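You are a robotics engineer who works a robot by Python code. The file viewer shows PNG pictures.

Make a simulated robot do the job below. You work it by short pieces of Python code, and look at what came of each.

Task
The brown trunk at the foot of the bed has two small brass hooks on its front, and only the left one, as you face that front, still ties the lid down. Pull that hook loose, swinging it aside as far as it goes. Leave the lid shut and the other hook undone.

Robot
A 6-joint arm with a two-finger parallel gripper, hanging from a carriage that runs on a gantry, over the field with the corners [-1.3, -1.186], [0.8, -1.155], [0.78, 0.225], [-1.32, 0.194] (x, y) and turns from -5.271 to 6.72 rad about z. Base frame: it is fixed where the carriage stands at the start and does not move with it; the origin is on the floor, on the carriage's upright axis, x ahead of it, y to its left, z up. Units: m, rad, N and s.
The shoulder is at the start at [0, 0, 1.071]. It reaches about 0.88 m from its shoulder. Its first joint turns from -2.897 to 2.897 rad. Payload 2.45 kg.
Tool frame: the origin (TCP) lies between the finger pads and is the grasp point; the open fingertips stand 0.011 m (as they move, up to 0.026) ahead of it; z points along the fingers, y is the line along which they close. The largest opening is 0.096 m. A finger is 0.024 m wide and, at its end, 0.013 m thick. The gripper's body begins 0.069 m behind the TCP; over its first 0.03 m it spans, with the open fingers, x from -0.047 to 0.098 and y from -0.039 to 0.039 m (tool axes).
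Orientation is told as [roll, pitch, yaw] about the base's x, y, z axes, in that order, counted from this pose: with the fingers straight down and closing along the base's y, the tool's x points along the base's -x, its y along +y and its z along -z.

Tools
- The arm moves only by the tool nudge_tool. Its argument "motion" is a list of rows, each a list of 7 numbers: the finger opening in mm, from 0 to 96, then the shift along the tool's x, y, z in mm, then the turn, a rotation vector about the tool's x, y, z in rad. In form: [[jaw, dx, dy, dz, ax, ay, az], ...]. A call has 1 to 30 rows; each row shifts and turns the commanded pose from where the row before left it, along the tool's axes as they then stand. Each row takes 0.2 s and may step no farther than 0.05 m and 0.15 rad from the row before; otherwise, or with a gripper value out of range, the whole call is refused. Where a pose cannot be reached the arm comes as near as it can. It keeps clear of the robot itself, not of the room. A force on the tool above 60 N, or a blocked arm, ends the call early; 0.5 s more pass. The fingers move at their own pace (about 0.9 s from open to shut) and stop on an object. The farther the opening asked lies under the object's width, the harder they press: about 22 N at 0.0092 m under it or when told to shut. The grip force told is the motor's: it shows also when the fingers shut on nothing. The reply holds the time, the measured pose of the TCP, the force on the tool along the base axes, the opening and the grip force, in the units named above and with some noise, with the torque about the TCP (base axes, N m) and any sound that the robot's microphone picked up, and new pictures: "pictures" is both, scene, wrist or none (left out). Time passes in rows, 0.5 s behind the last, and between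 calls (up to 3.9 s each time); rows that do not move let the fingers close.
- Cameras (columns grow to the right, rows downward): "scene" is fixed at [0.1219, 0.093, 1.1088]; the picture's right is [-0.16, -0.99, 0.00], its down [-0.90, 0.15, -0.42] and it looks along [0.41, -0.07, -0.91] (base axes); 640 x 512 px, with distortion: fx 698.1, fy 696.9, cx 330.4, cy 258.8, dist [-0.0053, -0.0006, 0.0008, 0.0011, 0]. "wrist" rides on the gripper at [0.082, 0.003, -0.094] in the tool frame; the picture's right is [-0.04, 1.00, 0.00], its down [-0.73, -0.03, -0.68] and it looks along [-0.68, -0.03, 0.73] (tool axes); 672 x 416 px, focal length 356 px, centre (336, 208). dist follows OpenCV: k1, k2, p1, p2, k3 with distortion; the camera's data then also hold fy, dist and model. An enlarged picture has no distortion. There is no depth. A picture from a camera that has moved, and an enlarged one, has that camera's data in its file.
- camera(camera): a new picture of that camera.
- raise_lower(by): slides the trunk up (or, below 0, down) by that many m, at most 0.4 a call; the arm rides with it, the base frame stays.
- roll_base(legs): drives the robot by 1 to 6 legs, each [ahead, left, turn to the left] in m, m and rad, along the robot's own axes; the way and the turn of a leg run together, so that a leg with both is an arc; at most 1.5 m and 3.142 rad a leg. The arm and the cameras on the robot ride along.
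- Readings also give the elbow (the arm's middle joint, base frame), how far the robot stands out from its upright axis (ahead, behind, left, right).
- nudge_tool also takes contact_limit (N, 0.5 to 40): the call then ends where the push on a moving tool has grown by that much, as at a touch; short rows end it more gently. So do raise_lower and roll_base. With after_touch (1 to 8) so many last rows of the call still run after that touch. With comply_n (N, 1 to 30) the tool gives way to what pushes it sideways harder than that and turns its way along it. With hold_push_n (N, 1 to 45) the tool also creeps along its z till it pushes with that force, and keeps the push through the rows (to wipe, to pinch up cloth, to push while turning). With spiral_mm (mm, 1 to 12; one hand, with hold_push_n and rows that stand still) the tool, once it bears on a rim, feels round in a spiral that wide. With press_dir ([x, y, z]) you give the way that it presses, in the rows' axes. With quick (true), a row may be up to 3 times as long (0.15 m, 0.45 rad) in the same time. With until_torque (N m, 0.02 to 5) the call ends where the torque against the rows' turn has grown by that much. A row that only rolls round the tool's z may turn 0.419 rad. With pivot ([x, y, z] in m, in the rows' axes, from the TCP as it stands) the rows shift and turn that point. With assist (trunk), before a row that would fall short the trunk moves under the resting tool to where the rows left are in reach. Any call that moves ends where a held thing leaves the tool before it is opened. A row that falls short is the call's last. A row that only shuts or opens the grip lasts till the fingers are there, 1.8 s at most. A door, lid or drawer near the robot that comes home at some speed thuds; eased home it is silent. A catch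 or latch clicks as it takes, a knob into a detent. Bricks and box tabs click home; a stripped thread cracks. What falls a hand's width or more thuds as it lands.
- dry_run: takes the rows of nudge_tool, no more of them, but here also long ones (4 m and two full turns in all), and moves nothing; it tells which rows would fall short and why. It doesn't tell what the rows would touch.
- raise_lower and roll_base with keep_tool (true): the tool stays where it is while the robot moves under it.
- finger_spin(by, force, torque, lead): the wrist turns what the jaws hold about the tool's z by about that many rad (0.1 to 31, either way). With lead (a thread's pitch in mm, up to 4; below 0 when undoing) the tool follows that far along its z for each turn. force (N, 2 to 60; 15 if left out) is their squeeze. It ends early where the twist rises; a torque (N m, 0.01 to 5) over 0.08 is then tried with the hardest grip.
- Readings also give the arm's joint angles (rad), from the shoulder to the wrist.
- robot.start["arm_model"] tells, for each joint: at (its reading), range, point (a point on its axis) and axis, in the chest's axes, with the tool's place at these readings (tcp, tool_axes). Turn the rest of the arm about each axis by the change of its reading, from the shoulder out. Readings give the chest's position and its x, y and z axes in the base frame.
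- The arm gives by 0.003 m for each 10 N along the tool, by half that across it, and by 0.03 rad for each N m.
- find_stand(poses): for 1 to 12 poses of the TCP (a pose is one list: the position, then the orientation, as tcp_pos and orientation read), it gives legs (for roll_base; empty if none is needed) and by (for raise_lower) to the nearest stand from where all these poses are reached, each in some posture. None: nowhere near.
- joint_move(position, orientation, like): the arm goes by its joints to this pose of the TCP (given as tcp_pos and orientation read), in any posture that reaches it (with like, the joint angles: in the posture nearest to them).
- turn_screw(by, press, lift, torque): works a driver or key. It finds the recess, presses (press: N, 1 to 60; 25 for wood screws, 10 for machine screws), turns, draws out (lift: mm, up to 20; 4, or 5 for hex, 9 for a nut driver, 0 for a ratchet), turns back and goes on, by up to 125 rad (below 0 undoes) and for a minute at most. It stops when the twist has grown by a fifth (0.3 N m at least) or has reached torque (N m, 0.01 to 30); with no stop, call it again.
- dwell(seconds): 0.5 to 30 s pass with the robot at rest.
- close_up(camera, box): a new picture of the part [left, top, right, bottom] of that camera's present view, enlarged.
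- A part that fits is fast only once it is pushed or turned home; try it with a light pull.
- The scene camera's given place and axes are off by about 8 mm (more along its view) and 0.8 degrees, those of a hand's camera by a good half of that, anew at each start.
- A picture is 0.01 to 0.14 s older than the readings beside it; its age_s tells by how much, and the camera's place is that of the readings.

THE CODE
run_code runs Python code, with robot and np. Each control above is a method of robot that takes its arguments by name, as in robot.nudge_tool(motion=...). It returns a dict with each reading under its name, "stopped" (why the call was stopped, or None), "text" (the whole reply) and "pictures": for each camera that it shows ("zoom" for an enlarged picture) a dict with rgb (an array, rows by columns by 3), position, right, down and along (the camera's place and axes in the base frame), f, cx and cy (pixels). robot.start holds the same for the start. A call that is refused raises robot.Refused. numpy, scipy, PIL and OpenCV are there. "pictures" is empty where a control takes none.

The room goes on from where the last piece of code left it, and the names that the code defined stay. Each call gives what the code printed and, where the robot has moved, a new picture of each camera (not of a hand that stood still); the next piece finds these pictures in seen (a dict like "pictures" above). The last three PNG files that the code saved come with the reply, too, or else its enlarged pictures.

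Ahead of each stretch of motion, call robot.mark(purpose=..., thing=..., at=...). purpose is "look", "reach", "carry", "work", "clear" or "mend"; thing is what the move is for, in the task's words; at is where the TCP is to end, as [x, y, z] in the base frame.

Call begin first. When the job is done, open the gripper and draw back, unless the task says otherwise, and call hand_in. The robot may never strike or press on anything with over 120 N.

Request:
begin()

```text
The code runs in /workdir/runs/start0.
t: 0.0
tcp_pos: [0.3588, -0.1256, 0.517]
orientation: [0.0, 0.001, -0.001]
force: [-0.7, -1.0, 0.4]
wrist_torque: [-0.01, -0.01, -0.06]
finger_gap: 0.0958
grasp_force: 0.1
joint angles: [0.337, 0.108, 0.0, 1.634, 0.0, -1.742, -0.337]
elbow: [0.0698, -0.0254, 0.7229]
trunk travel left (down, up): [-0.025, 0.577]
robot x, y, heading: [0.0001, -0.0008, 0.002]
stands out: [0.407, 0.094, 0.129, 0.195]
chest position: [0.001, 0.0002, 1.0722]
chest axes: [[1.0, 0.0, 0.0], [0.0, 1.0, 0.0], [0.0, 0.0, 1.0]]
at 0 s; pictures: scene, wrist
```

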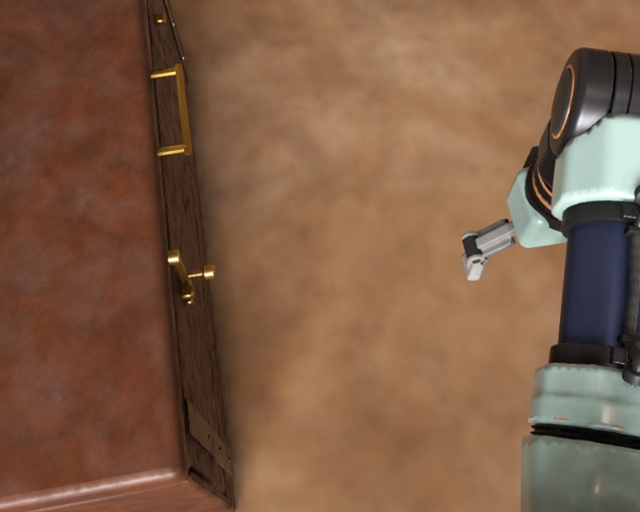

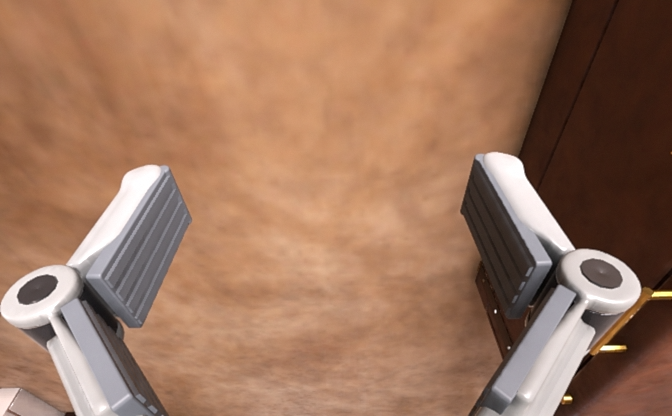

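```python
import json
from PIL import Image
s=robot.start
for k,v in s.items():
    if k not in('pictures','text'): print(k,v)
for c,p in s['pictures'].items():
    print(c,{k:v for k,v in p.items() if k!='rgb'})
z=robot.close_up(camera='scene',box=[130,220,250,330])
Image.fromarray(z['pictures']['zoom']['rgb']).save('z1.png')
print({k:v for k,v in z['pictures']['zoom'].items() if k!='rgb'})
z2=robot.close_up(camera='scene',box=[100,0,280,180])
Image.fromarray(z2['pictures']['zoom']['rgb']).save('z2.png')
z3=robot.close_up(camera='wrist',box=[460,240,672,416])
Image.fromarray(z3['pictures']['zoom']['rgb']).save('z3.png')
```

```text
stopped None
t 0.0
tcp_pos [0.3588, -0.1256, 0.517]
orientation [0.0, 0.001, -0.001]
force [-0.7, -1.0, 0.4]
wrist_torque [-0.01, -0.01, -0.06]
finger_gap 0.0958
grasp_force 0.1
joint angles [0.337, 0.108, 0.0, 1.634, 0.0, -1.742, -0.337]
elbow [0.0698, -0.0254, 0.7229]
trunk travel left (down, up) [-0.025, 0.577]
robot x, y, heading [0.0001, -0.0008, 0.002]
stands out [0.407, 0.094, 0.129, 0.195]
chest position [0.001, 0.0002, 1.0722]
chest axes [[1.0, 0.0, 0.0], [0.0, 1.0, 0.0], [0.0, 0.0, 1.0]]
arm_model {'at': [0.33667, 0.10838, 0.0, 1.63398, 0.0, -1.74236, -0.33667], 'range': [[-2.86234, 2.86234], [-1.15192, 2.16421], [0.0, 0.0], [0.03491, 2.56563], [-2.86234, 2.86234], [-2.00713, 0.95993], [-3.00197, 3.00197]], 'point': [[0.0, 0.0, 0.1009], [0.0, 0.0, 0.0], [0.0108, -0.0038, -0.1056], [0.0704, -0.0246, -0.348], [0.1667, -0.0583, -0.3673], [0.359, -0.1256, -0.332], [0.359, -0.1256, -0.402]], 'axis': [[0.0, 0.0, -1.0], [-0.3303, -0.9439, 0.0], [0.0, 0.0, 0.0], [-0.3303, -0.9439, 0.0], [0.93, -0.3254, 0.1707], [-0.3303, -0.9439, 0.0001], [0.0, 0.0, -1.0]], 'slides': [False, False, False, False, False, False, False], 'tcp': [0.359, -0.1256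, -0.5536], 'tool_axes': [[-1.0, 0.0, 0.0], [0.0, 1.0, 0.0], [0.0, 0.0, -1.0]]}
scene {'position': array([0.1219, 0.093 , 1.1088]), 'right': array([-0.1644, -0.9864,  0.    ]), 'down': array([-0.8955,  0.1492, -0.4193]), 'along': array([ 0.4136, -0.0689, -0.9078]), 'f': 698.1, 'cx': 330.4, 'cy': 258.8, 'fy': 696.9, 'dist': array([-0.0053, -0.0006,  0.0008,  0.0011,  0.    ]), 'model': 'radial', 'age_s': 0.065}
wrist {'position': array([ 0.2773, -0.1225,  0.6116]), 'right': array([ 3.950e-02,  9.992e-01, -2.000e-04]), 'down': array([ 0.734 , -0.0289,  0.6786]), 'along': array([ 0.678 , -0.027 , -0.7346]), 'f': 356.3, 'cx': 336.0, 'cy': 208.0, 'age_s': 0.031}
{'position': array([0.1219, 0.093 , 1.1088]), 'right': array([-0.1644, -0.9864,  0.    ]), 'down': array([-0.8955,  0.1492, -0.4193]), 'along': array([ 0.4136, -0.0689, -0.9078]), 'f': 3240.5, 'cx': 972.4, 'cy': 180.6, 'age_s': 0.065}
at 0 s; pictures: z1.png, z2.png, z3.png
```

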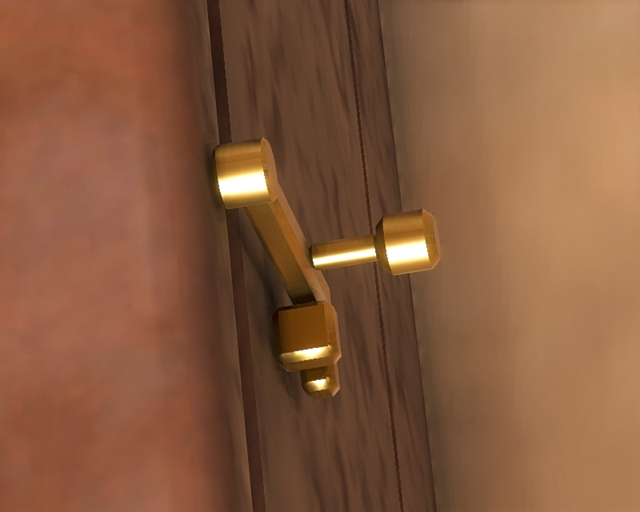

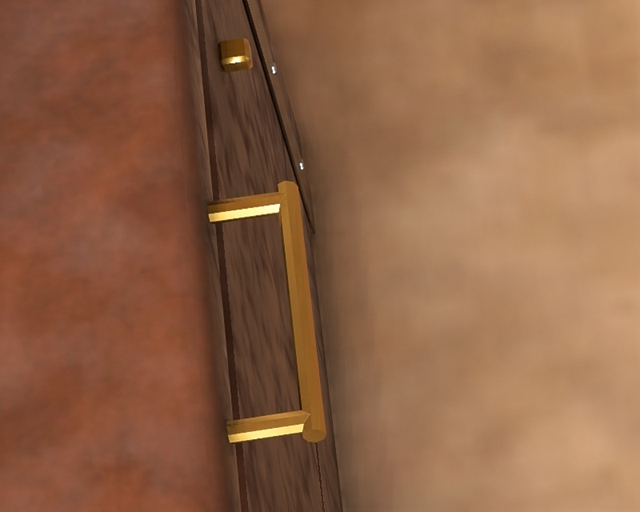

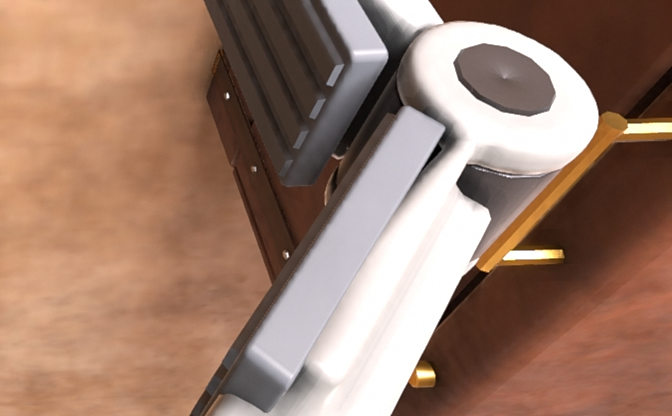

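```python
def ray(p,u,v):
    fy=p.get('fy',p['f'])
    x=(u-p['cx'])/p['f']; y=(v-p['cy'])/fy
    if 'dist' in p:
        import cv2
        K=np.array([[p['f'],0,p['cx']],[0,fy,p['cy']],[0,0,1]])
        x,y=cv2.undistortPoints(np.array([[[u,v]]],float),K,np.array(p['dist'],float))[0,0]
    d=np.array(p['along'])+x*np.array(p['right'])+y*np.array(p['down'])
    return np.array(p['position'],float),d/np.linalg.norm(d)
def tri(*rs):
    A=np.zeros((3,3));b=np.zeros(3)
    for o,d in rs:
        M=np.eye(3)-np.outer(d,d);A+=M;b+=M@o
    X=np.linalg.solve(A,b)
    return X,[float(np.linalg.norm((np.eye(3)-np.outer(d,d))@(X-o))) for o,d in rs]
def proj(p,X):
    d=np.array(X)-p['position'];zz=d@p['along']
    return np.array([p['cx']+p['f']*(d@p['right'])/zz,p['cy']+p.get('fy',p['f'])*(d@p['down'])/zz])
Z1=z['pictures']['zoom'];Z2=z2['pictures']['zoom'];Z3=z3['pictures']['zoom']
np.set_printoptions(precision=4,suppress=True)
print('bar near',tri(ray(Z2,315,435),ray(Z3,613,120)))
print('bar far',tri(ray(Z2,288,186),ray(Z3,484,268)))
print('far post base',tri(ray(Z2,209,212),ray(Z3,564,256)))
a=robot.close_up(camera='scene',box=[150,240,230,315]);Z4=a['pictures']['zoom']
Image.fromarray(Z4['rgb']).save('z4.png')
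a=robot.close_up(camera='scene',box=[100,340,300,512]);Z5=a['pictures']['zoom']
Image.fromarray(Z5['rgb']).save('z5.png')
a=robot.close_up(camera='scene',box=[120,0,210,70]);Z6=a['pictures']['zoom']
Image.fromarray(Z6['rgb']).save('z6.png')
```

```text
bar near (array([0.6082, 0.187 , 0.3991]), [0.003958061154934464, 0.0039580611549343845])
bar far (array([0.7417, 0.1881, 0.4028]), [0.0033810641459077967, 0.00338106414590789])
far post base (array([0.731 , 0.2246, 0.403 ]), [0.004723032014252002, 0.0047230320142520954])
at 0 s; pictures: z4.png, z5.png, z6.png
```

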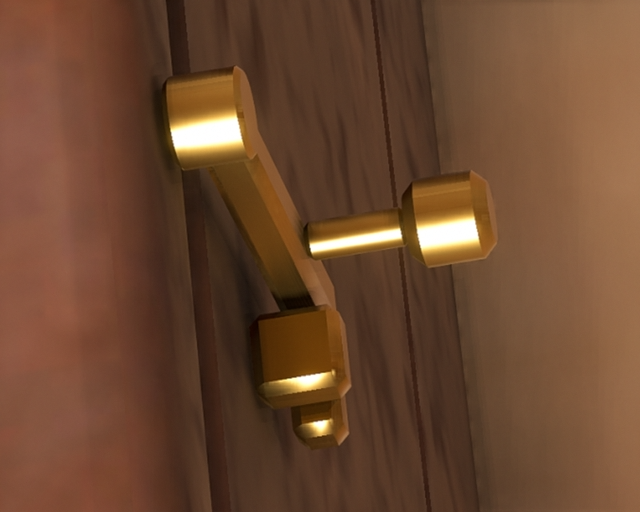

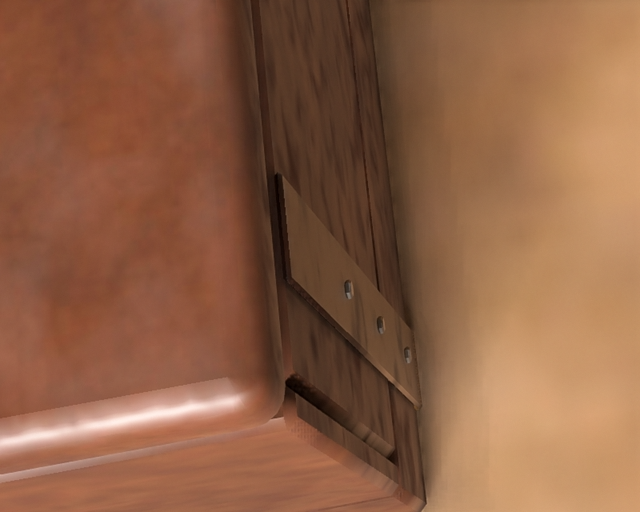

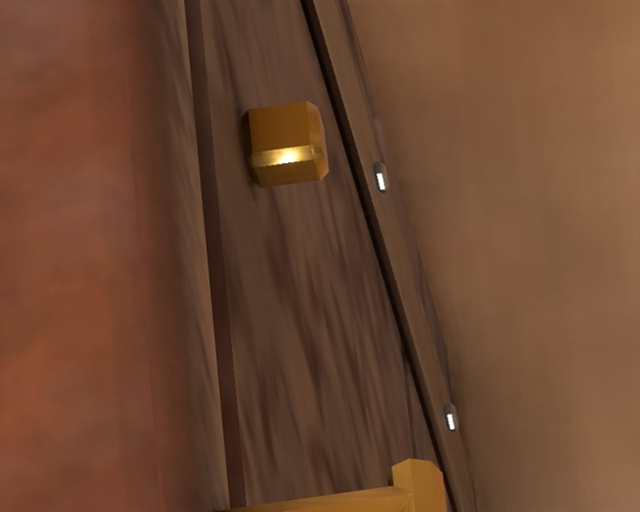

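```python
from scipy.spatial.transform import Rotation as Ro
from scipy.optimize import least_squares
def onplane(r,ax,val):
    o,d=r;return o+d*(val-o[ax])/d[ax]
for yy in (0.220,0.2246,0.229):
    print(yy,'boss base',onplane(ray(Z4,172,124),1,yy),'pin base',onplane(ray(Z4,258,360),1,yy))
for zz in(0.40,):
    print('boss base/top',onplane(ray(Z4,172,124),2,zz),onplane(ray(Z4,247,113),2,zz))
for zz in(0.36,):
    print('knob',[onplane(ray(Z4,*q),2,zz) for q in [(310,241),(405,226),(450,219),(488,215),(440,174),(452,264)]])
R0=np.diag([-1.,1,-1])
def ori2R(o): return Ro.from_euler('xyz',o).as_matrix()@R0
def R2ori(R): return Ro.from_matrix(R@R0.T).as_euler('xyz')
def Rwork(th,phi=0): return Ro.from_rotvec([0,-phi,0]).as_matrix()@Ro.from_euler('x',th).as_matrix()@Ro.from_euler('z',np.pi/2).as_matrix()@R0
am=s['arm_model']
def fk(q):
    R=np.array(am['tool_axes'],float).T;p=np.array(am['tcp'],float)
    for i in range(6,-1,-1):
        ax=np.array(am['axis'][i],float)
        if np.linalg.norm(ax)<.5: continue
        Q=Ro.from_rotvec(ax/np.linalg.norm(ax)*(q[i]-am['at'][i])).as_matrix();c=np.array(am['point'][i])
        p=c+Q@(p-c);R=Q@R
    return p,R
idx=[0,1,3,4,5,6]
def ik(p,R,stand,q0=None,zc=1.0722):
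    H=Ro.from_euler('z',stand[2]).as_matrix()
    pl=H.T@(np.array(p)-[stand[0],stand[1],zc]);Rl=H.T@R
    q0=np.array(am['at'] if q0 is None else q0,float)
    def f(x):
        q=q0.copy();q[idx]=x;pp,RR=fk(q)
        return np.r_[pp-pl,0.2*Ro.from_matrix(RR@Rl.T).as_rotvec()]
    lo=np.array(am['range'])[idx,0];hi=np.array(am['range'])[idx,1]
    r=least_squares(f,np.clip(q0[idx],lo+1e-4,hi-1e-4),bounds=(lo,hi))
    q=q0.copy();q[idx]=r.x
    return q,np.linalg.norm(r.fun)
for stand in [(0.33,-0.24,np.pi/2),(0.33,-0.2,np.pi/2),(0.30,-0.2,1.3),(0.25,-0.1,0.8)]:
  print(stand)
  for th in (40,50):
    R=Rwork(np.radians(th))
    for k in [(0.42,0.192,0.36),(0.46,0.192,0.40)]:
        print(th,ik(np.array(k)-0.017*R[:,2],R,stand))
R=Rwork(np.radians(45))
print(robot.find_stand(poses=[[0.42,0.18,0.37,*R2ori(R)],[0.46,0.18,0.41,*R2ori(R)]]))
print(robot.find_stand(poses=[[0.3,-0.9,0.4,0,0,0]]))
```

```text
0.22 boss base [0.4808 0.22   0.3894] pin base [0.4656 0.22   0.3216]
0.2246 boss base [0.4938 0.2246 0.3634] pin base [0.478  0.2246 0.2931]
0.229 boss base [0.5062 0.229  0.3385] pin base [0.4899 0.229  0.2659]
boss base/top [0.4755 0.2181 0.4   ] [0.4755 0.2058 0.4   ]
knob [array([0.4694, 0.2033, 0.36  ]), array([0.4695, 0.187 , 0.36  ]), array([0.4696, 0.1793, 0.36  ]), array([0.4693, 0.1727, 0.36  ]), array([0.4783, 0.1802, 0.36  ]), array([0.4611, 0.1797, 0.36  ])]
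(0.33, -0.24, 1.5707963267948966)
40 (array([ 0.3126,  0.0164,  0.    ,  1.0611,  0.474 , -0.4477, -0.6757]), np.float64(1.007608586448866e-09))
40 (array([ 0.4367, -0.0108,  0.    ,  1.2442,  0.4738, -0.6381, -0.734 ]), np.float64(3.4495122442364543e-12))
50 (array([ 0.3467,  0.0027,  0.    ,  0.9542,  1.1693, -0.2866, -1.3823]), np.float64(6.992549523861259e-12))
50 (array([ 0.4809, -0.04  ,  0.    ,  1.1663,  0.8877, -0.4744, -1.1535]), np.float64(6.137252765078677e-12))
(0.33, -0.2, 1.5707963267948966)
40 (array([ 0.3608, -0.0949,  0.    ,  1.1824,  0.5171, -0.4767, -0.7492]), np.float64(5.470113050472596e-10))
40 (array([ 0.499 , -0.1133,  0.    ,  1.3521,  0.5175, -0.6708, -0.8148]), np.float64(2.803230697001098e-12))
50 (array([ 0.4064, -0.107 ,  0.    ,  1.0726,  1.1699, -0.3351, -1.4188]), np.float64(2.887455202764449e-13))
50 (array([ 0.5561, -0.1386,  0.    ,  1.2667,  0.929 , -0.5291, -1.2373]), np.float64(4.546790403870471e-12))
(0.3, -0.2, 1.3)
40 (array([ 0.1953, -0.0604,  0.    ,  1.1467,  0.6131, -0.5258, -0.9144]), np.float64(2.1341395813673453e-09))
40 (array([ 0.32  , -0.0694,  0.    ,  1.3075,  0.5772, -0.7155, -0.9314]), np.float64(1.0446163993188007e-11))
50 (array([ 0.2501, -0.0687,  0.    ,  1.0334,  1.1963, -0.422 , -1.5173]), np.float64(4.0228182189896044e-13))
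50 (array([ 0.3822, -0.091 ,  0.    ,  1.2199,  0.9672, -0.6008, -1.3316]), np.float64(1.9325735241213737e-11))
(0.25, -0.1, 0.8)
40 (array([ 0.1161, -0.1925,  0.    ,  1.2744,  0.7982, -0.7693, -1.3894]), np.float64(1.6402703767346703e-14))
40 (array([ 0.2167, -0.1689,  0.    ,  1.4049,  0.7236, -0.9446, -1.3374]), np.float64(3.7894536814276676e-10))
50 (array([ 0.2291, -0.1768,  0.    ,  1.1382,  1.1479, -0.785 , -1.7899]), np.float64(1.076236203652659e-13))
50 (array([ 0.3206, -0.1648,  0.    ,  1.2912,  1.0084, -0.933 , -1.6476]), np.float64(3.503049813782962e-11))
{'stopped': None, 'text': 'legs: [[0.3, 0.0, 0.0]]\nby: 0.0', 'legs': [[0.3, 0.0, 0.0]], 'by': 0.0, 'pictures': {}}
{'stopped': None, 'text': 'legs: [[0.15, -0.675, 0.0]]\nby: 0.0', 'legs': [[0.15, -0.675, 0.0]], 'by': 0.0, 'pictures': {}}
at 0 s; pictures: scene, wrist
```

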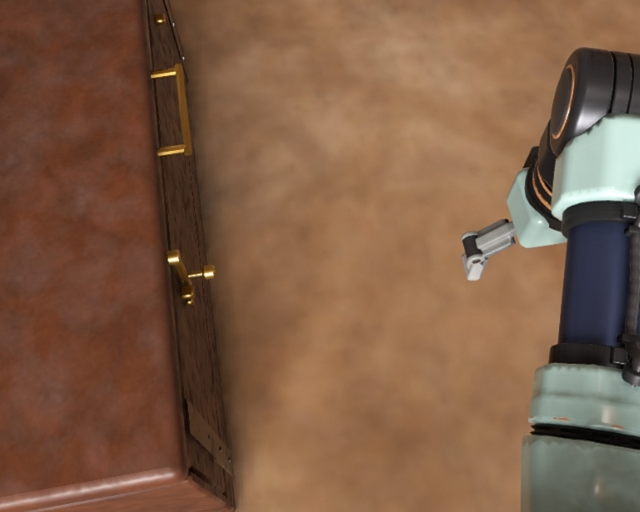

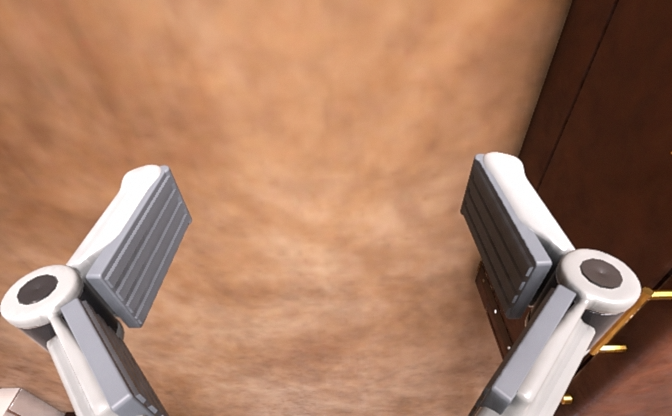

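```python
phi=np.pi/2;D=np.array([0.36,-0.24])
V=np.array([[np.sin(phi),-(1-np.cos(phi))],[1-np.cos(phi),np.sin(phi)]])/phi
al=np.linalg.solve(V,D);print(al)
robot.mark(purpose='reach',thing='left brass hook of the trunk',at=[0.486,0.119,0.517])
r=robot.roll_base(legs=[[float(al[0]),float(al[1]),float(phi)]])
print(r['text'])
```

```text
[ 0.0942 -0.4712]
t: 4.2
tcp_pos: [0.497, 0.1062, 0.5173]
orientation: [-0.001, -0.001, 1.548]
force: [0.1, 0.5, -1.1]
wrist_torque: [0.0, -0.06, 0.01]
finger_gap: 0.0958
grasp_force: 0.1
joint angles: [0.337, 0.108, 0.0, 1.634, 0.0, -1.742, -0.337]
elbow: [0.39, -0.1841, 0.7202]
trunk travel left (down, up): [-0.025, 0.577]
robot x, y, heading: [0.364, -0.2494, 1.548]
stands out: [0.407, 0.094, 0.13, 0.195]
chest position: [0.3623, -0.249, 1.0716]
chest axes: [[0.0232, 0.9997, 0.0], [-0.9997, 0.0232, 0.0001], [0.0001, 0.0, 1.0]]
cut short: leg 1
at 4 s; pictures: scene, wrist
```

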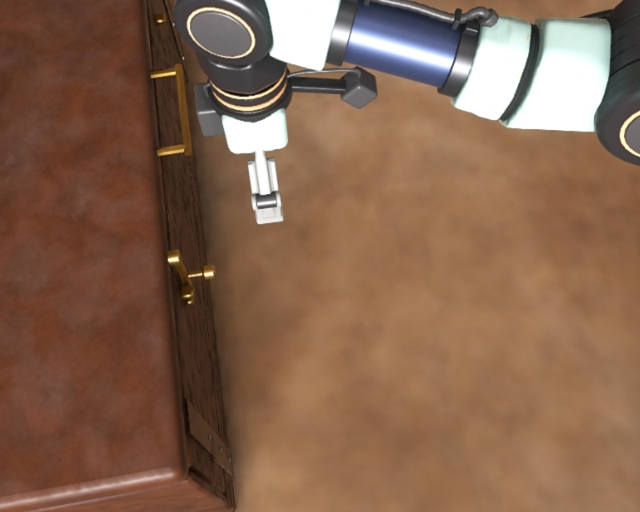

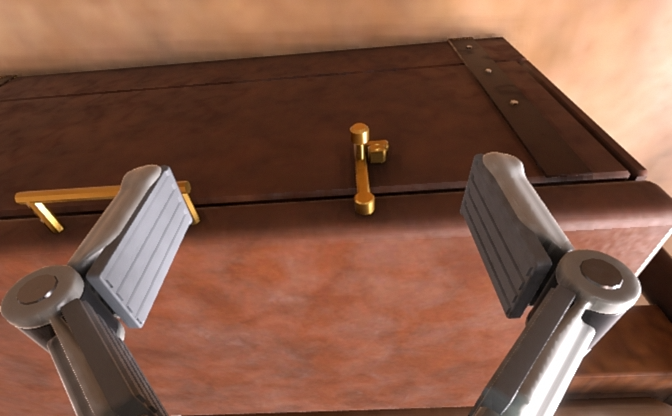

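```python
W1=seen['wrist'];S1=seen['scene']
print({k:v for k,v in W1.items() if k!='rgb'});print({k:v for k,v in S1.items() if k!='rgb'})
a=robot.close_up(camera='wrist',box=[290,115,450,225]);Z7=a['pictures']['zoom']
Image.fromarray(Z7['rgb']).save('z7.png')
print({k:v for k,v in Z7.items() if k!='rgb'})
a=robot.close_up(camera='wrist',box=[0,140,220,270]);Z8=a['pictures']['zoom']
Image.fromarray(Z8['rgb']).save('z8.png')
a=robot.close_up(camera='wrist',box=[330,115,410,175]);Z9=a['pictures']['zoom']
Image.fromarray(Z9['rgb']).save('z9.png')
```

```text
{'position': array([0.4917, 0.0234, 0.6107]), 'right': array([-0.998 ,  0.0634, -0.0005]), 'down': array([0.0462, 0.7321, 0.6795]), 'along': array([ 0.0435,  0.6782, -0.7336]), 'f': 356.3, 'cx': 336.0, 'cy': 208.0, 'age_s': 0.054}
{'position': array([0.1219, 0.093 , 1.1088]), 'right': array([-0.1644, -0.9864,  0.    ]), 'down': array([-0.8955,  0.1492, -0.4193]), 'along': array([ 0.4136, -0.0689, -0.9078]), 'f': 698.1, 'cx': 330.4, 'cy': 258.8, 'fy': 696.9, 'dist': array([-0.0053, -0.0006,  0.0008,  0.0011,  0.    ]), 'model': 'radial', 'age_s': 0.087}
{'position': array([0.4917, 0.0234, 0.6107]), 'right': array([-0.998 ,  0.0634, -0.0005]), 'down': array([0.0462, 0.7321, 0.6795]), 'along': array([ 0.0435,  0.6782, -0.7336]), 'f': 1347.5, 'cx': 207.4, 'cy': 351.7, 'age_s': 0.054}
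at 4 s; pictures: z7.png, z8.png, z9.png
```

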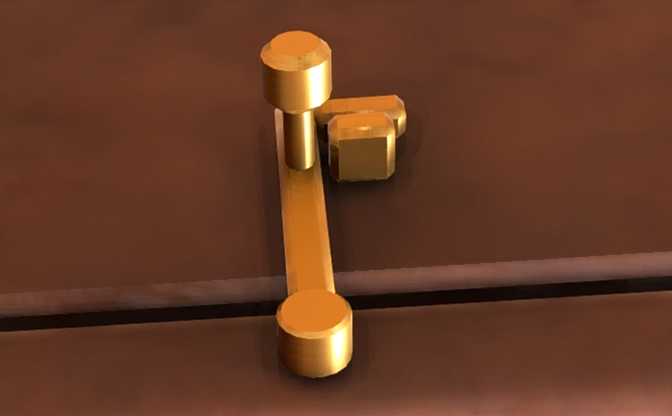

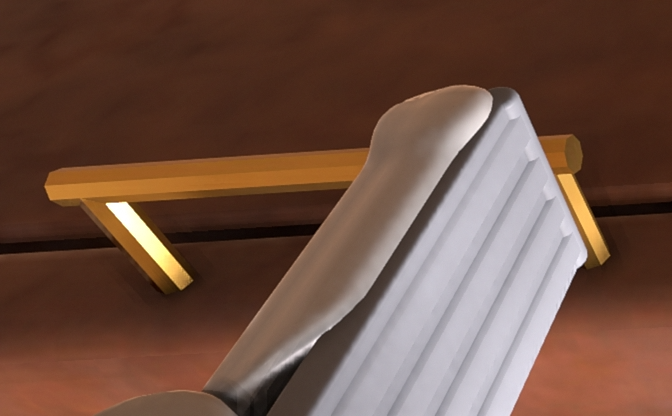

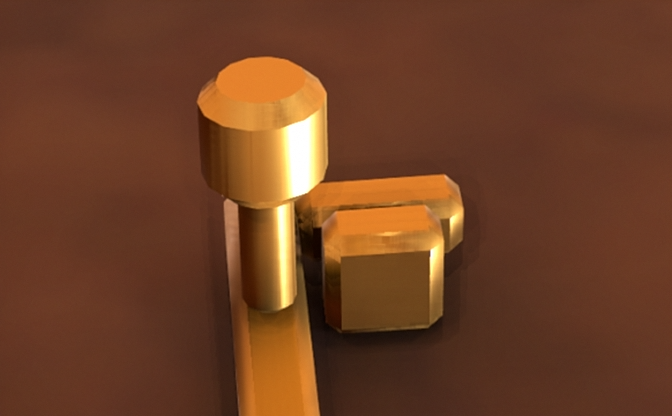

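```python
print('boss face',tri(ray(Z7,313,310),ray(Z4,247,112)))
print('knob face',tri(ray(Z9,262,79),ray(Z4,488,215)))
print('stem base',tri(ray(Z9,269,298),ray(Z4,311,241)))
print('catch face',tri(ray(Z9,382,220),ray(Z4,342,352)))
print('bar near',tri(ray(Z2,315,435),ray(Z8,573,153)),tri(ray(Z3,613,120),ray(Z8,573,153)))
print('bar far',tri(ray(Z2,288,186),ray(Z8,52,188)),tri(ray(Z3,484,268),ray(Z8,52,188)))
print('far post base',tri(ray(Z2,209,212),ray(Z8,178,285)),tri(ray(Z3,564,256),ray(Z8,178,285)))
print('near post base',tri(ray(Z2,228,432),ray(Z8,597,260)))
# lid gap line direction from the wrist picture
for zz in (0.39,0.40):
    A=onplane(ray(Z8,0,248),2,zz);B=onplane(ray(Z7,672,285),2,zz);C=onplane(ray(W1,640,180),2,zz)
    print(A,B,C,np.degrees(np.arctan2((A-B)[1],(A-B)[0])))
# floor edge
A=onplane(ray(W1,20,76),2,0);B=onplane(ray(W1,447,41),2,0);print(A,B,np.degrees(np.arctan2((A-B)[1],(A-B)[0])))
# scene: gap line
A=onplane(ray(Z6,194,0),2,0.39);B=onplane(ray(Z5,283,370),2,0.39);print(A,B,np.degrees(np.arctan2((A-B)[1],(A-B)[0])))
```

```text
boss face (array([0.4796, 0.2079, 0.3971]), [0.0026533820022199735, 0.0026533820022200155])
knob face (array([0.4801, 0.1767, 0.3415]), [0.0028175215713539944, 0.002817521571354113])
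stem base (array([0.4797, 0.2076, 0.3434]), [0.0029987064209448444, 0.0029987064209447785])
catch face (array([0.464 , 0.2062, 0.3288]), [0.0029527122749601325, 0.0029527122749601047])
bar near (array([0.6116, 0.1852, 0.4037]), [0.001973787466647525, 0.00197378746664761]) (array([0.6237, 0.2033, 0.3853]), [0.002493859876232573, 0.0024938598762325767])
bar far (array([0.7416, 0.1851, 0.4086]), [0.0012004848519295503, 0.0012004848519298046]) (array([0.761 , 0.2006, 0.3926]), [0.003383750428663236, 0.0033837504286633137])
far post base (array([0.7329, 0.2213, 0.4077]), [0.0006674060992375562, 0.0006674060992373977]) (array([0.7543, 0.2431, 0.389 ]), [0.0037592767267958186, 0.0037592767267957657])
near post base (array([0.6178, 0.2211, 0.4048]), [0.001511173735101276, 0.0015111737351013873])
[0.7965 0.221  0.39  ] [0.4046 0.2143 0.39  ] [0.2642 0.2125 0.39  ] 0.9761250767453775
[0.7827 0.212  0.4   ] [0.4085 0.2057 0.4   ] [0.2745 0.204  0.4   ] 0.9761250767453767
[1.0569 0.2409 0.    ] [0.3239 0.2293 0.    ] 0.9036410335853511
[0.8794 0.2221 0.39  ] [0.2494 0.2166 0.39  ] 0.49661197100423765
at 4 s; pictures: none, as the robot has not moved
```

```python
psi=np.radians(0.9)
Hf=Ro.from_euler('z',psi).as_matrix()
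ex,ey,ez=Hf[:,0],Hf[:,1],Hf[:,2]
def Rw(th,ph=0): return Hf@Rwork(th,ph)
def pose(r): return np.array(r['tcp_pos'],float),ori2R(r['orientation'])
def rows_for(p0,R_0,wps):
    rows=[];p,R=np.array(p0),R_0
    for j,pp,RR in wps:
        d=R.T@(np.array(pp)-p)*1000;a=Ro.from_matrix(R.T@RR).as_rotvec()
        rows.append([float(j),*map(float,d),*map(float,a)]);p,R=np.array(pp),RR
    return rows
def interp(p0,R_0,p1,R1,j0,j1,n,ease=True):
    out=[];rv=Ro.from_matrix(R_0.T@R1).as_rotvec()
    for i in range(1,n+1):
        t=i/n
        if ease:t=t*t*(3-2*t)
        out.append((j0+(j1-j0)*t,p0+(p1-p0)*t,R_0@Ro.from_rotvec(rv*t).as_matrix()))
    return out
K=np.array([0.480,0.184,0.3415]);Pv=np.array([0.480,0.184,0.397]);rad=0.0555
stand=(0.3623,-0.249,1.548)
for th in (40,45):
    print('th',th)
    q=None
    for al_,ph in [(0,0),(30,18),(60,35),(90,50),(120,60),(150,70),(180,70)]:
        R=Rw(np.radians(th),np.radians(ph));k=Pv+rad*(np.sin(np.radians(al_))*ex-np.cos(np.radians(al_))*ez)
        q,e=ik(k-0.014*R[:,2],R,stand,q);print(al_,ph,q,round(e,4),R[:,2])
th=np.radians(42)
Rg=Rw(th);pre=K-(0.014+0.05)*Rg[:,2]
p0,Rc=pose(r)
wps=interp(p0,Rc,pre,Rg,96,36,10)
rows=rows_for(p0,Rc,wps)
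ext=[(36,K-0.014*Rg[:,2],Rg)]
for al_,ph in [(30,18),(60,35),(90,50),(120,60)]:
    R=Rw(th,np.radians(ph));k=Pv+rad*(np.sin(np.radians(al_))*ex-np.cos(np.radians(al_))*ez);ext.append((14,k-0.014*R[:,2],R))
print(pre);print(robot.dry_run(motion=rows_for(p0,Rc,wps+ext))['text'])
print('right catch',onplane(ray(Z6,322,140),1,0.2062+0.004))
```

```text
th 40
0 0 [ 0.3804  0.1142  0.      0.8526  0.7217 -0.4068 -1.0084] 0.0 [-0.0101  0.6427 -0.766 ]
30 18 [ 0.2938  0.0826  0.      0.8879 -0.0663 -0.2164 -0.3882] 0.0 [ 0.2266  0.6464 -0.7286]
60 35 [ 0.2037  0.0667  0.      0.8928 -1.2347 -0.2928  0.6231] 0.0 [ 0.4292  0.6496 -0.6275]
90 50 [ 0.1098  0.0614  0.      0.8815 -1.6243 -0.5077  0.8753] 0.0 [ 0.5767  0.6519 -0.4924]
120 60 [ 0.0198  0.0466  0.      0.9087 -1.6983 -0.6816  0.8573] 0.0 [ 0.6532  0.6531 -0.383 ]
150 70 [-0.1003  0.0729  0.      0.8387 -1.777  -0.8861  0.8704] 0.0 [ 0.7097  0.654  -0.262 ]
180 70 [-0.1982  0.0593  0.      0.8895 -1.6812 -0.9578  0.8088] 0.0 [ 0.7097  0.654  -0.262 ]
th 45
0 0 [ 0.4015  0.1115  0.      0.794   1.0788 -0.3487 -1.3738] 0.0 [-0.0111  0.707  -0.7071]
30 18 [ 0.3256  0.0808  0.      0.8313  0.537  -0.093  -1.0091] 0.0 [ 0.2074  0.7105 -0.6725]
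60 35 [ 0.2449  0.0604  0.      0.8499  1.4225  0.1951 -2.0609] 0.0 [ 0.3944  0.7134 -0.5792]
90 50 [ 0.1571  0.0461  0.      0.8602  1.2414  0.4295 -2.0259] 0.0 [ 0.5305  0.7155 -0.4545]
120 60 [ 0.0682  0.0216  0.      0.9082  1.2525  0.5967 -2.1339] 0.0 [ 0.6012  0.7166 -0.3536]
150 70 [-0.0546  0.036   0.      0.8633  1.2247  0.8016 -2.1807] 0.0 [ 0.6533  0.7175 -0.2418]
180 70 [-0.1589  0.0187  0.      0.9182  1.3419  0.8705 -2.2609] 0.0 [ 0.6533  0.7175 -0.2418]
[0.4807 0.1412 0.3891]
every row is in reach
right catch [0.9085 0.2102 0.3211]
at 4 s; pictures: scene, wrist
```

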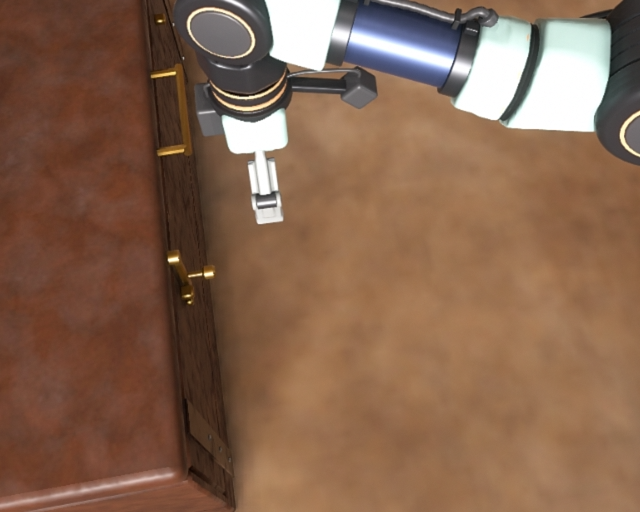

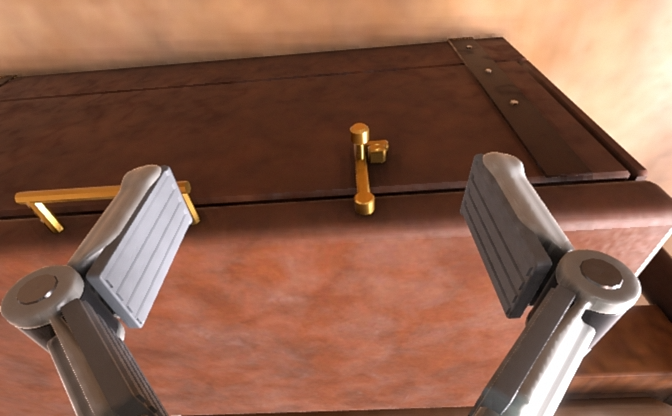

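```python
th=np.radians(35)
q=None
for al_ in range(0,181,15):
    ph=min(al_*0.5,65)
    R=Rw(th,np.radians(ph));k=Pv+rad*(np.sin(np.radians(al_))*ex-np.cos(np.radians(al_))*ez)
    q,e=ik(k-0.014*R[:,2],R,stand,q);print(al_,ph,q,round(e,4))
Rg=Rw(th);pre=K-(0.014+0.05)*Rg[:,2]
p0,Rc=pose(r)
wps=interp(p0,Rc,pre,Rg,96,34,9)
rows=rows_for(p0,Rc,wps)
robot.mark(purpose='reach',thing='knob of the left brass hook',at=[float(v) for v in pre])
r=robot.nudge_tool(motion=rows,pictures='both')
print(pre,R2ori(Rg));print(r['text'])
```

```text
0 0.0 [ 0.3598  0.1301  0.      0.8847  0.4902 -0.492  -0.7715] 0.0
15 7.5 [ 0.3283  0.1151  0.      0.9056  0.2633 -0.4186 -0.6158] 0.0
30 15.0 [ 0.2944  0.1     0.      0.928  -0.0361 -0.3703 -0.3865] 0.0
45 22.5 [ 0.2565  0.0852  0.      0.9499 -0.3902 -0.358  -0.1014] 0.0
60 30.0 [ 0.2132  0.072   0.      0.9679 -0.7387 -0.3867  0.1794] 0.0
75 37.5 [ 0.1637  0.0622  0.      0.9775 -1.0285 -0.4512  0.4033] 0.0
90 45.0 [ 0.1077  0.0582  0.      0.973  -1.2512 -0.5418  0.5625] 0.0
105 52.5 [ 0.0459  0.0632  0.      0.9476 -1.4221 -0.651   0.6736] 0.0
120 60.0 [-0.02    0.0812  0.      0.8924 -1.5581 -0.7737  0.756 ] 0.0
135 65 [-0.0761  0.0923  0.      0.8631 -1.6128 -0.8697  0.7778] 0.0
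150 65 [-0.1148  0.0686  0.      0.9315 -1.5543 -0.9013  0.7195] 0.0
165 65 [-0.1596  0.0583  0.      0.9676 -1.5121 -0.9402  0.689 ] 0.0
180 65 [-0.2071  0.0603  0.      0.9729 -1.4846 -0.9814  0.6836] 0.0
[0.4806 0.1473 0.3939] [ 0.     -0.6109  1.5865]
t: 6.8
tcp_pos: [0.4799, 0.1464, 0.394]
orientation: [0.003, -0.611, 1.586]
force: [0.1, 0.0, -1.0]
wrist_torque: [-0.02, -0.03, -0.03]
finger_gap: 0.0334
grasp_force: 0.1
joint angles: [0.4, -0.038, 0.0, 1.253, 0.398, -0.688, -0.681]
elbow: [0.3711, -0.2313, 0.7153]
joints allow a turn about the tool's z of: [3.665, -2.269]
trunk travel left (down, up): [-0.025, 0.577]
robot x, y, heading: [0.3642, -0.2493, 1.548]
stands out: [0.425, 0.094, 0.129, 0.171]
chest position: [0.3626, -0.2491, 1.0716]
chest axes: [[0.023, 0.9997, 0.0], [-0.9997, 0.023, 0.0], [0.0, 0.0, 1.0]]
at 7 s; pictures: scene, wrist
```

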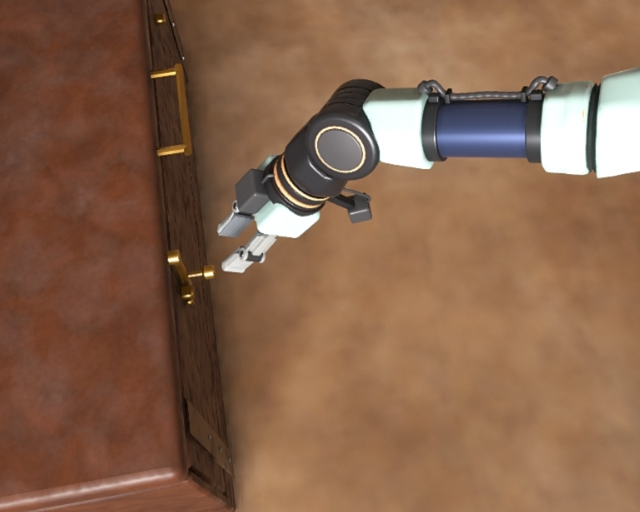

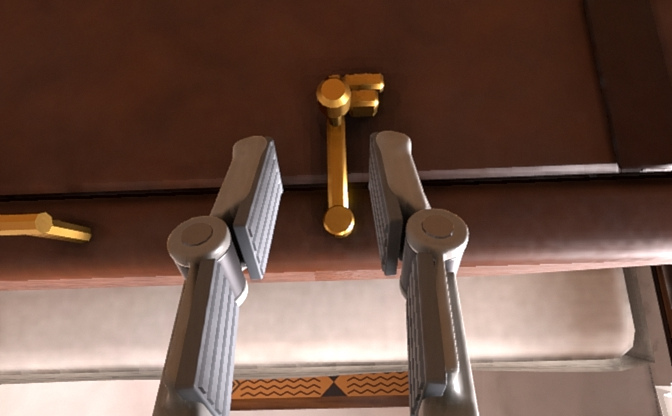

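```python
W2=seen['wrist']
a=robot.close_up(camera='wrist',box=[290,60,410,135]);Za=a['pictures']['zoom']
Image.fromarray(Za['rgb']).save('za.png')
a=robot.close_up(camera='wrist',box=[200,120,460,290]);Zb=a['pictures']['zoom']
Image.fromarray(Zb['rgb']).save('zb.png')
a=robot.close_up(camera='scene',box=[155,195,295,310]);Zc=a['pictures']['zoom']
Image.fromarray(Zc['rgb']).save('zc.png')
for Z in (W2,Za,Zb,Zc):print({k:v for k,v in Z.items() if k!='rgb'})
```

```text
{'position': array([0.4805, 0.0252, 0.4234]), 'right': array([-0.9995,  0.0157,  0.0259]), 'down': array([0.0285, 0.2092, 0.9774]), 'along': array([ 0.0099,  0.9778, -0.2096]), 'f': 356.3, 'cx': 336.0, 'cy': 208.0, 'age_s': 0.028}
{'position': array([0.4805, 0.0252, 0.4234]), 'right': array([-0.9995,  0.0157,  0.0259]), 'down': array([0.0285, 0.2092, 0.9774]), 'along': array([ 0.0099,  0.9778, -0.2096]), 'f': 1976.3, 'cx': 258.3, 'cy': 820.9, 'age_s': 0.028}
{'position': array([0.4805, 0.0252, 0.4234]), 'right': array([-0.9995,  0.0157,  0.0259]), 'down': array([0.0285, 0.2092, 0.9774]), 'along': array([ 0.0099,  0.9778, -0.2096]), 'f': 871.9, 'cx': 350.7, 'cy': 215.3, 'age_s': 0.028}
{'position': array([0.1219, 0.093 , 1.1088]), 'right': array([-0.1644, -0.9864,  0.    ]), 'down': array([-0.8955,  0.1492, -0.4193]), 'along': array([ 0.4136, -0.0689, -0.9078]), 'f': 3099.8, 'cx': 788.6, 'cy': 284.2, 'age_s': 0.096}
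at 7 s; pictures: za.png, zb.png, zc.png
```

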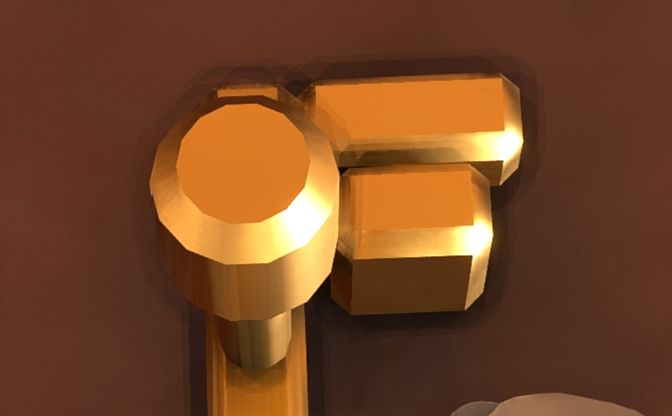

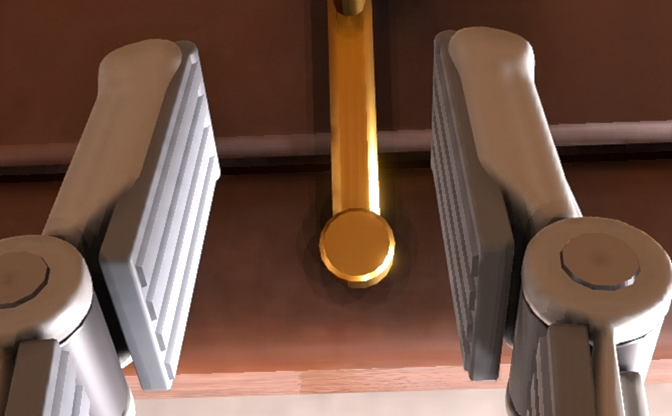

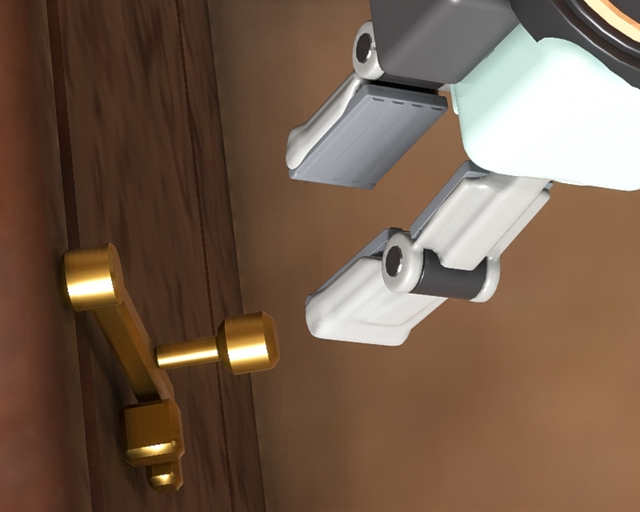

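```python
print('knob ww',tri(ray(Z9,262,79),ray(Za,244,163)),'ws',tri(ray(Za,244,163),ray(Z4,488,215)))
print('boss ww',tri(ray(Z7,313,310),ray(Zb,357,243)),'ws',tri(ray(Zb,357,243),ray(Z4,247,112)))
print('catch ww',tri(ray(Z9,382,220),ray(Za,413,198)))
print('bar near ww',tri(ray(Z8,573,153),ray(W2,44,222)))
pT,RT=pose(r)
def totool(X): return RT.T@(np.array(X)-pT)*1000
def toolplane(rr,ax,val):
    o,d=rr;o=RT.T@(o-pT);d=RT.T@d;return (o+d*(val-o[ax])/d[ax])*1000
g=r['finger_gap']/2
print('left pad tip corners',toolplane(ray(Zb,194,44),1,-g),toolplane(ray(Zb,220,176),1,-g),'back',toolplane(ray(Zb,135,262),1,-g),toolplane(ray(Zb,170,388),1,-g))
print('right pad tip corners',toolplane(ray(Zb,435,34),1,g),toolplane(ray(Zb,431,165),1,g),'back',toolplane(ray(Zb,479,252),1,g),toolplane(ray(Zb,471,378),1,g))
print('on x=+12',toolplane(ray(Zb,194,44),0,0.012),toolplane(ray(Zb,435,34),0,0.012))
print('on x=-12',toolplane(ray(Zb,220,176),0,-0.012),toolplane(ray(Zb,431,165),0,-0.012))
print('tri tip corners',totool(tri(ray(Zb,194,44),ray(Zc,373,188))[0]),totool(tri(ray(Zb,220,176),ray(Zc,290,180))[0]))
print('scene tip corners',toolplane(ray(Zc,373,188),1,-g),toolplane(ray(Zc,290,180),1,-g))
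Xk=tri(ray(Z9,262,79),ray(Za,244,163))[0]
print('knob dia',(340-150)/Za['f']*((Xk-Za['position'])@Za['along']+0.003))
print('knob in tool',totool(Xk))
```

```text
knob ww (array([0.4816, 0.1869, 0.3281]), [0.00023036498468991513, 0.00023036498468989738]) ws (array([0.4814, 0.1755, 0.3346]), [0.00037297096077437984, 0.000372970960774306])
boss ww (array([0.4811, 0.2179, 0.3885]), [7.113635944350745e-05, 7.113635944360616e-05]) ws (array([0.4809, 0.2074, 0.3902]), [0.00030295635763084747, 0.0003029563576305873])
catch ww (array([0.4643, 0.2184, 0.3143]), [0.0001451877826932661, 0.0001451877826932538])
bar near ww (array([0.6233, 0.1956, 0.3901]), [0.0019638006725817324, 0.0019638006725818833])
left pad tip corners [ 34.3291 -16.7    -14.9519] [ 15.7595 -16.7    -14.3149] back [ 35.497  -16.7    -47.6013] [ 20.3381 -16.7    -48.2075]
right pad tip corners [-24.1425  16.7     81.3643] [-63.5089  16.7     81.7911] back [-9.1995 16.7    -3.7245] [-36.0697  16.7     -6.4234]
on x=+12 [ 12.     -25.1646  21.5816] [12.     11.5517 22.0102]
on x=-12 [-12.     -24.2909  18.713 ] [-12.      11.3424  19.8734]
tri tip corners [ 16.6128 -23.3047  14.1516] [ -7.9428 -22.7193  14.2724]
scene tip corners [ 10.1116 -16.7      3.6357] [-13.0432 -16.7      5.4667]
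knob dia 0.017414588384999027
knob in tool [ 4.6254 -2.5797 77.2136]
at 7 s; pictures: none, as the robot has not moved
```

```python
import cv2
def crop(P,box,sc,name):
    l,t,rr,b=box
    im=cv2.resize(P['rgb'][t:b,l:rr],None,fx=sc,fy=sc,interpolation=cv2.INTER_CUBIC)
    Image.fromarray(im).save(name)
crop(W1,(0,150,200,340),4,'c1.png');crop(W1,(450,140,650,330),4,'c2.png')
a=robot.close_up(camera='wrist',box=[160,125,480,295]);Zd=a['pictures']['zoom']
Image.fromarray(cv2.resize(Zd['rgb'],None,fx=2,fy=2,interpolation=cv2.INTER_CUBIC)).save('c3.png')
print({k:v for k,v in Zd.items() if k!='rgb'})
```

```text
{'position': array([0.4805, 0.0252, 0.4234]), 'right': array([-0.9995,  0.0157,  0.0259]), 'down': array([0.0285, 0.2092, 0.9774]), 'along': array([ 0.0099,  0.9778, -0.2096]), 'f': 748.2, 'cx': 369.6, 'cy': 203.8, 'age_s': 0.028}
at 7 s; pictures: c1.png, c2.png, c3.png
```

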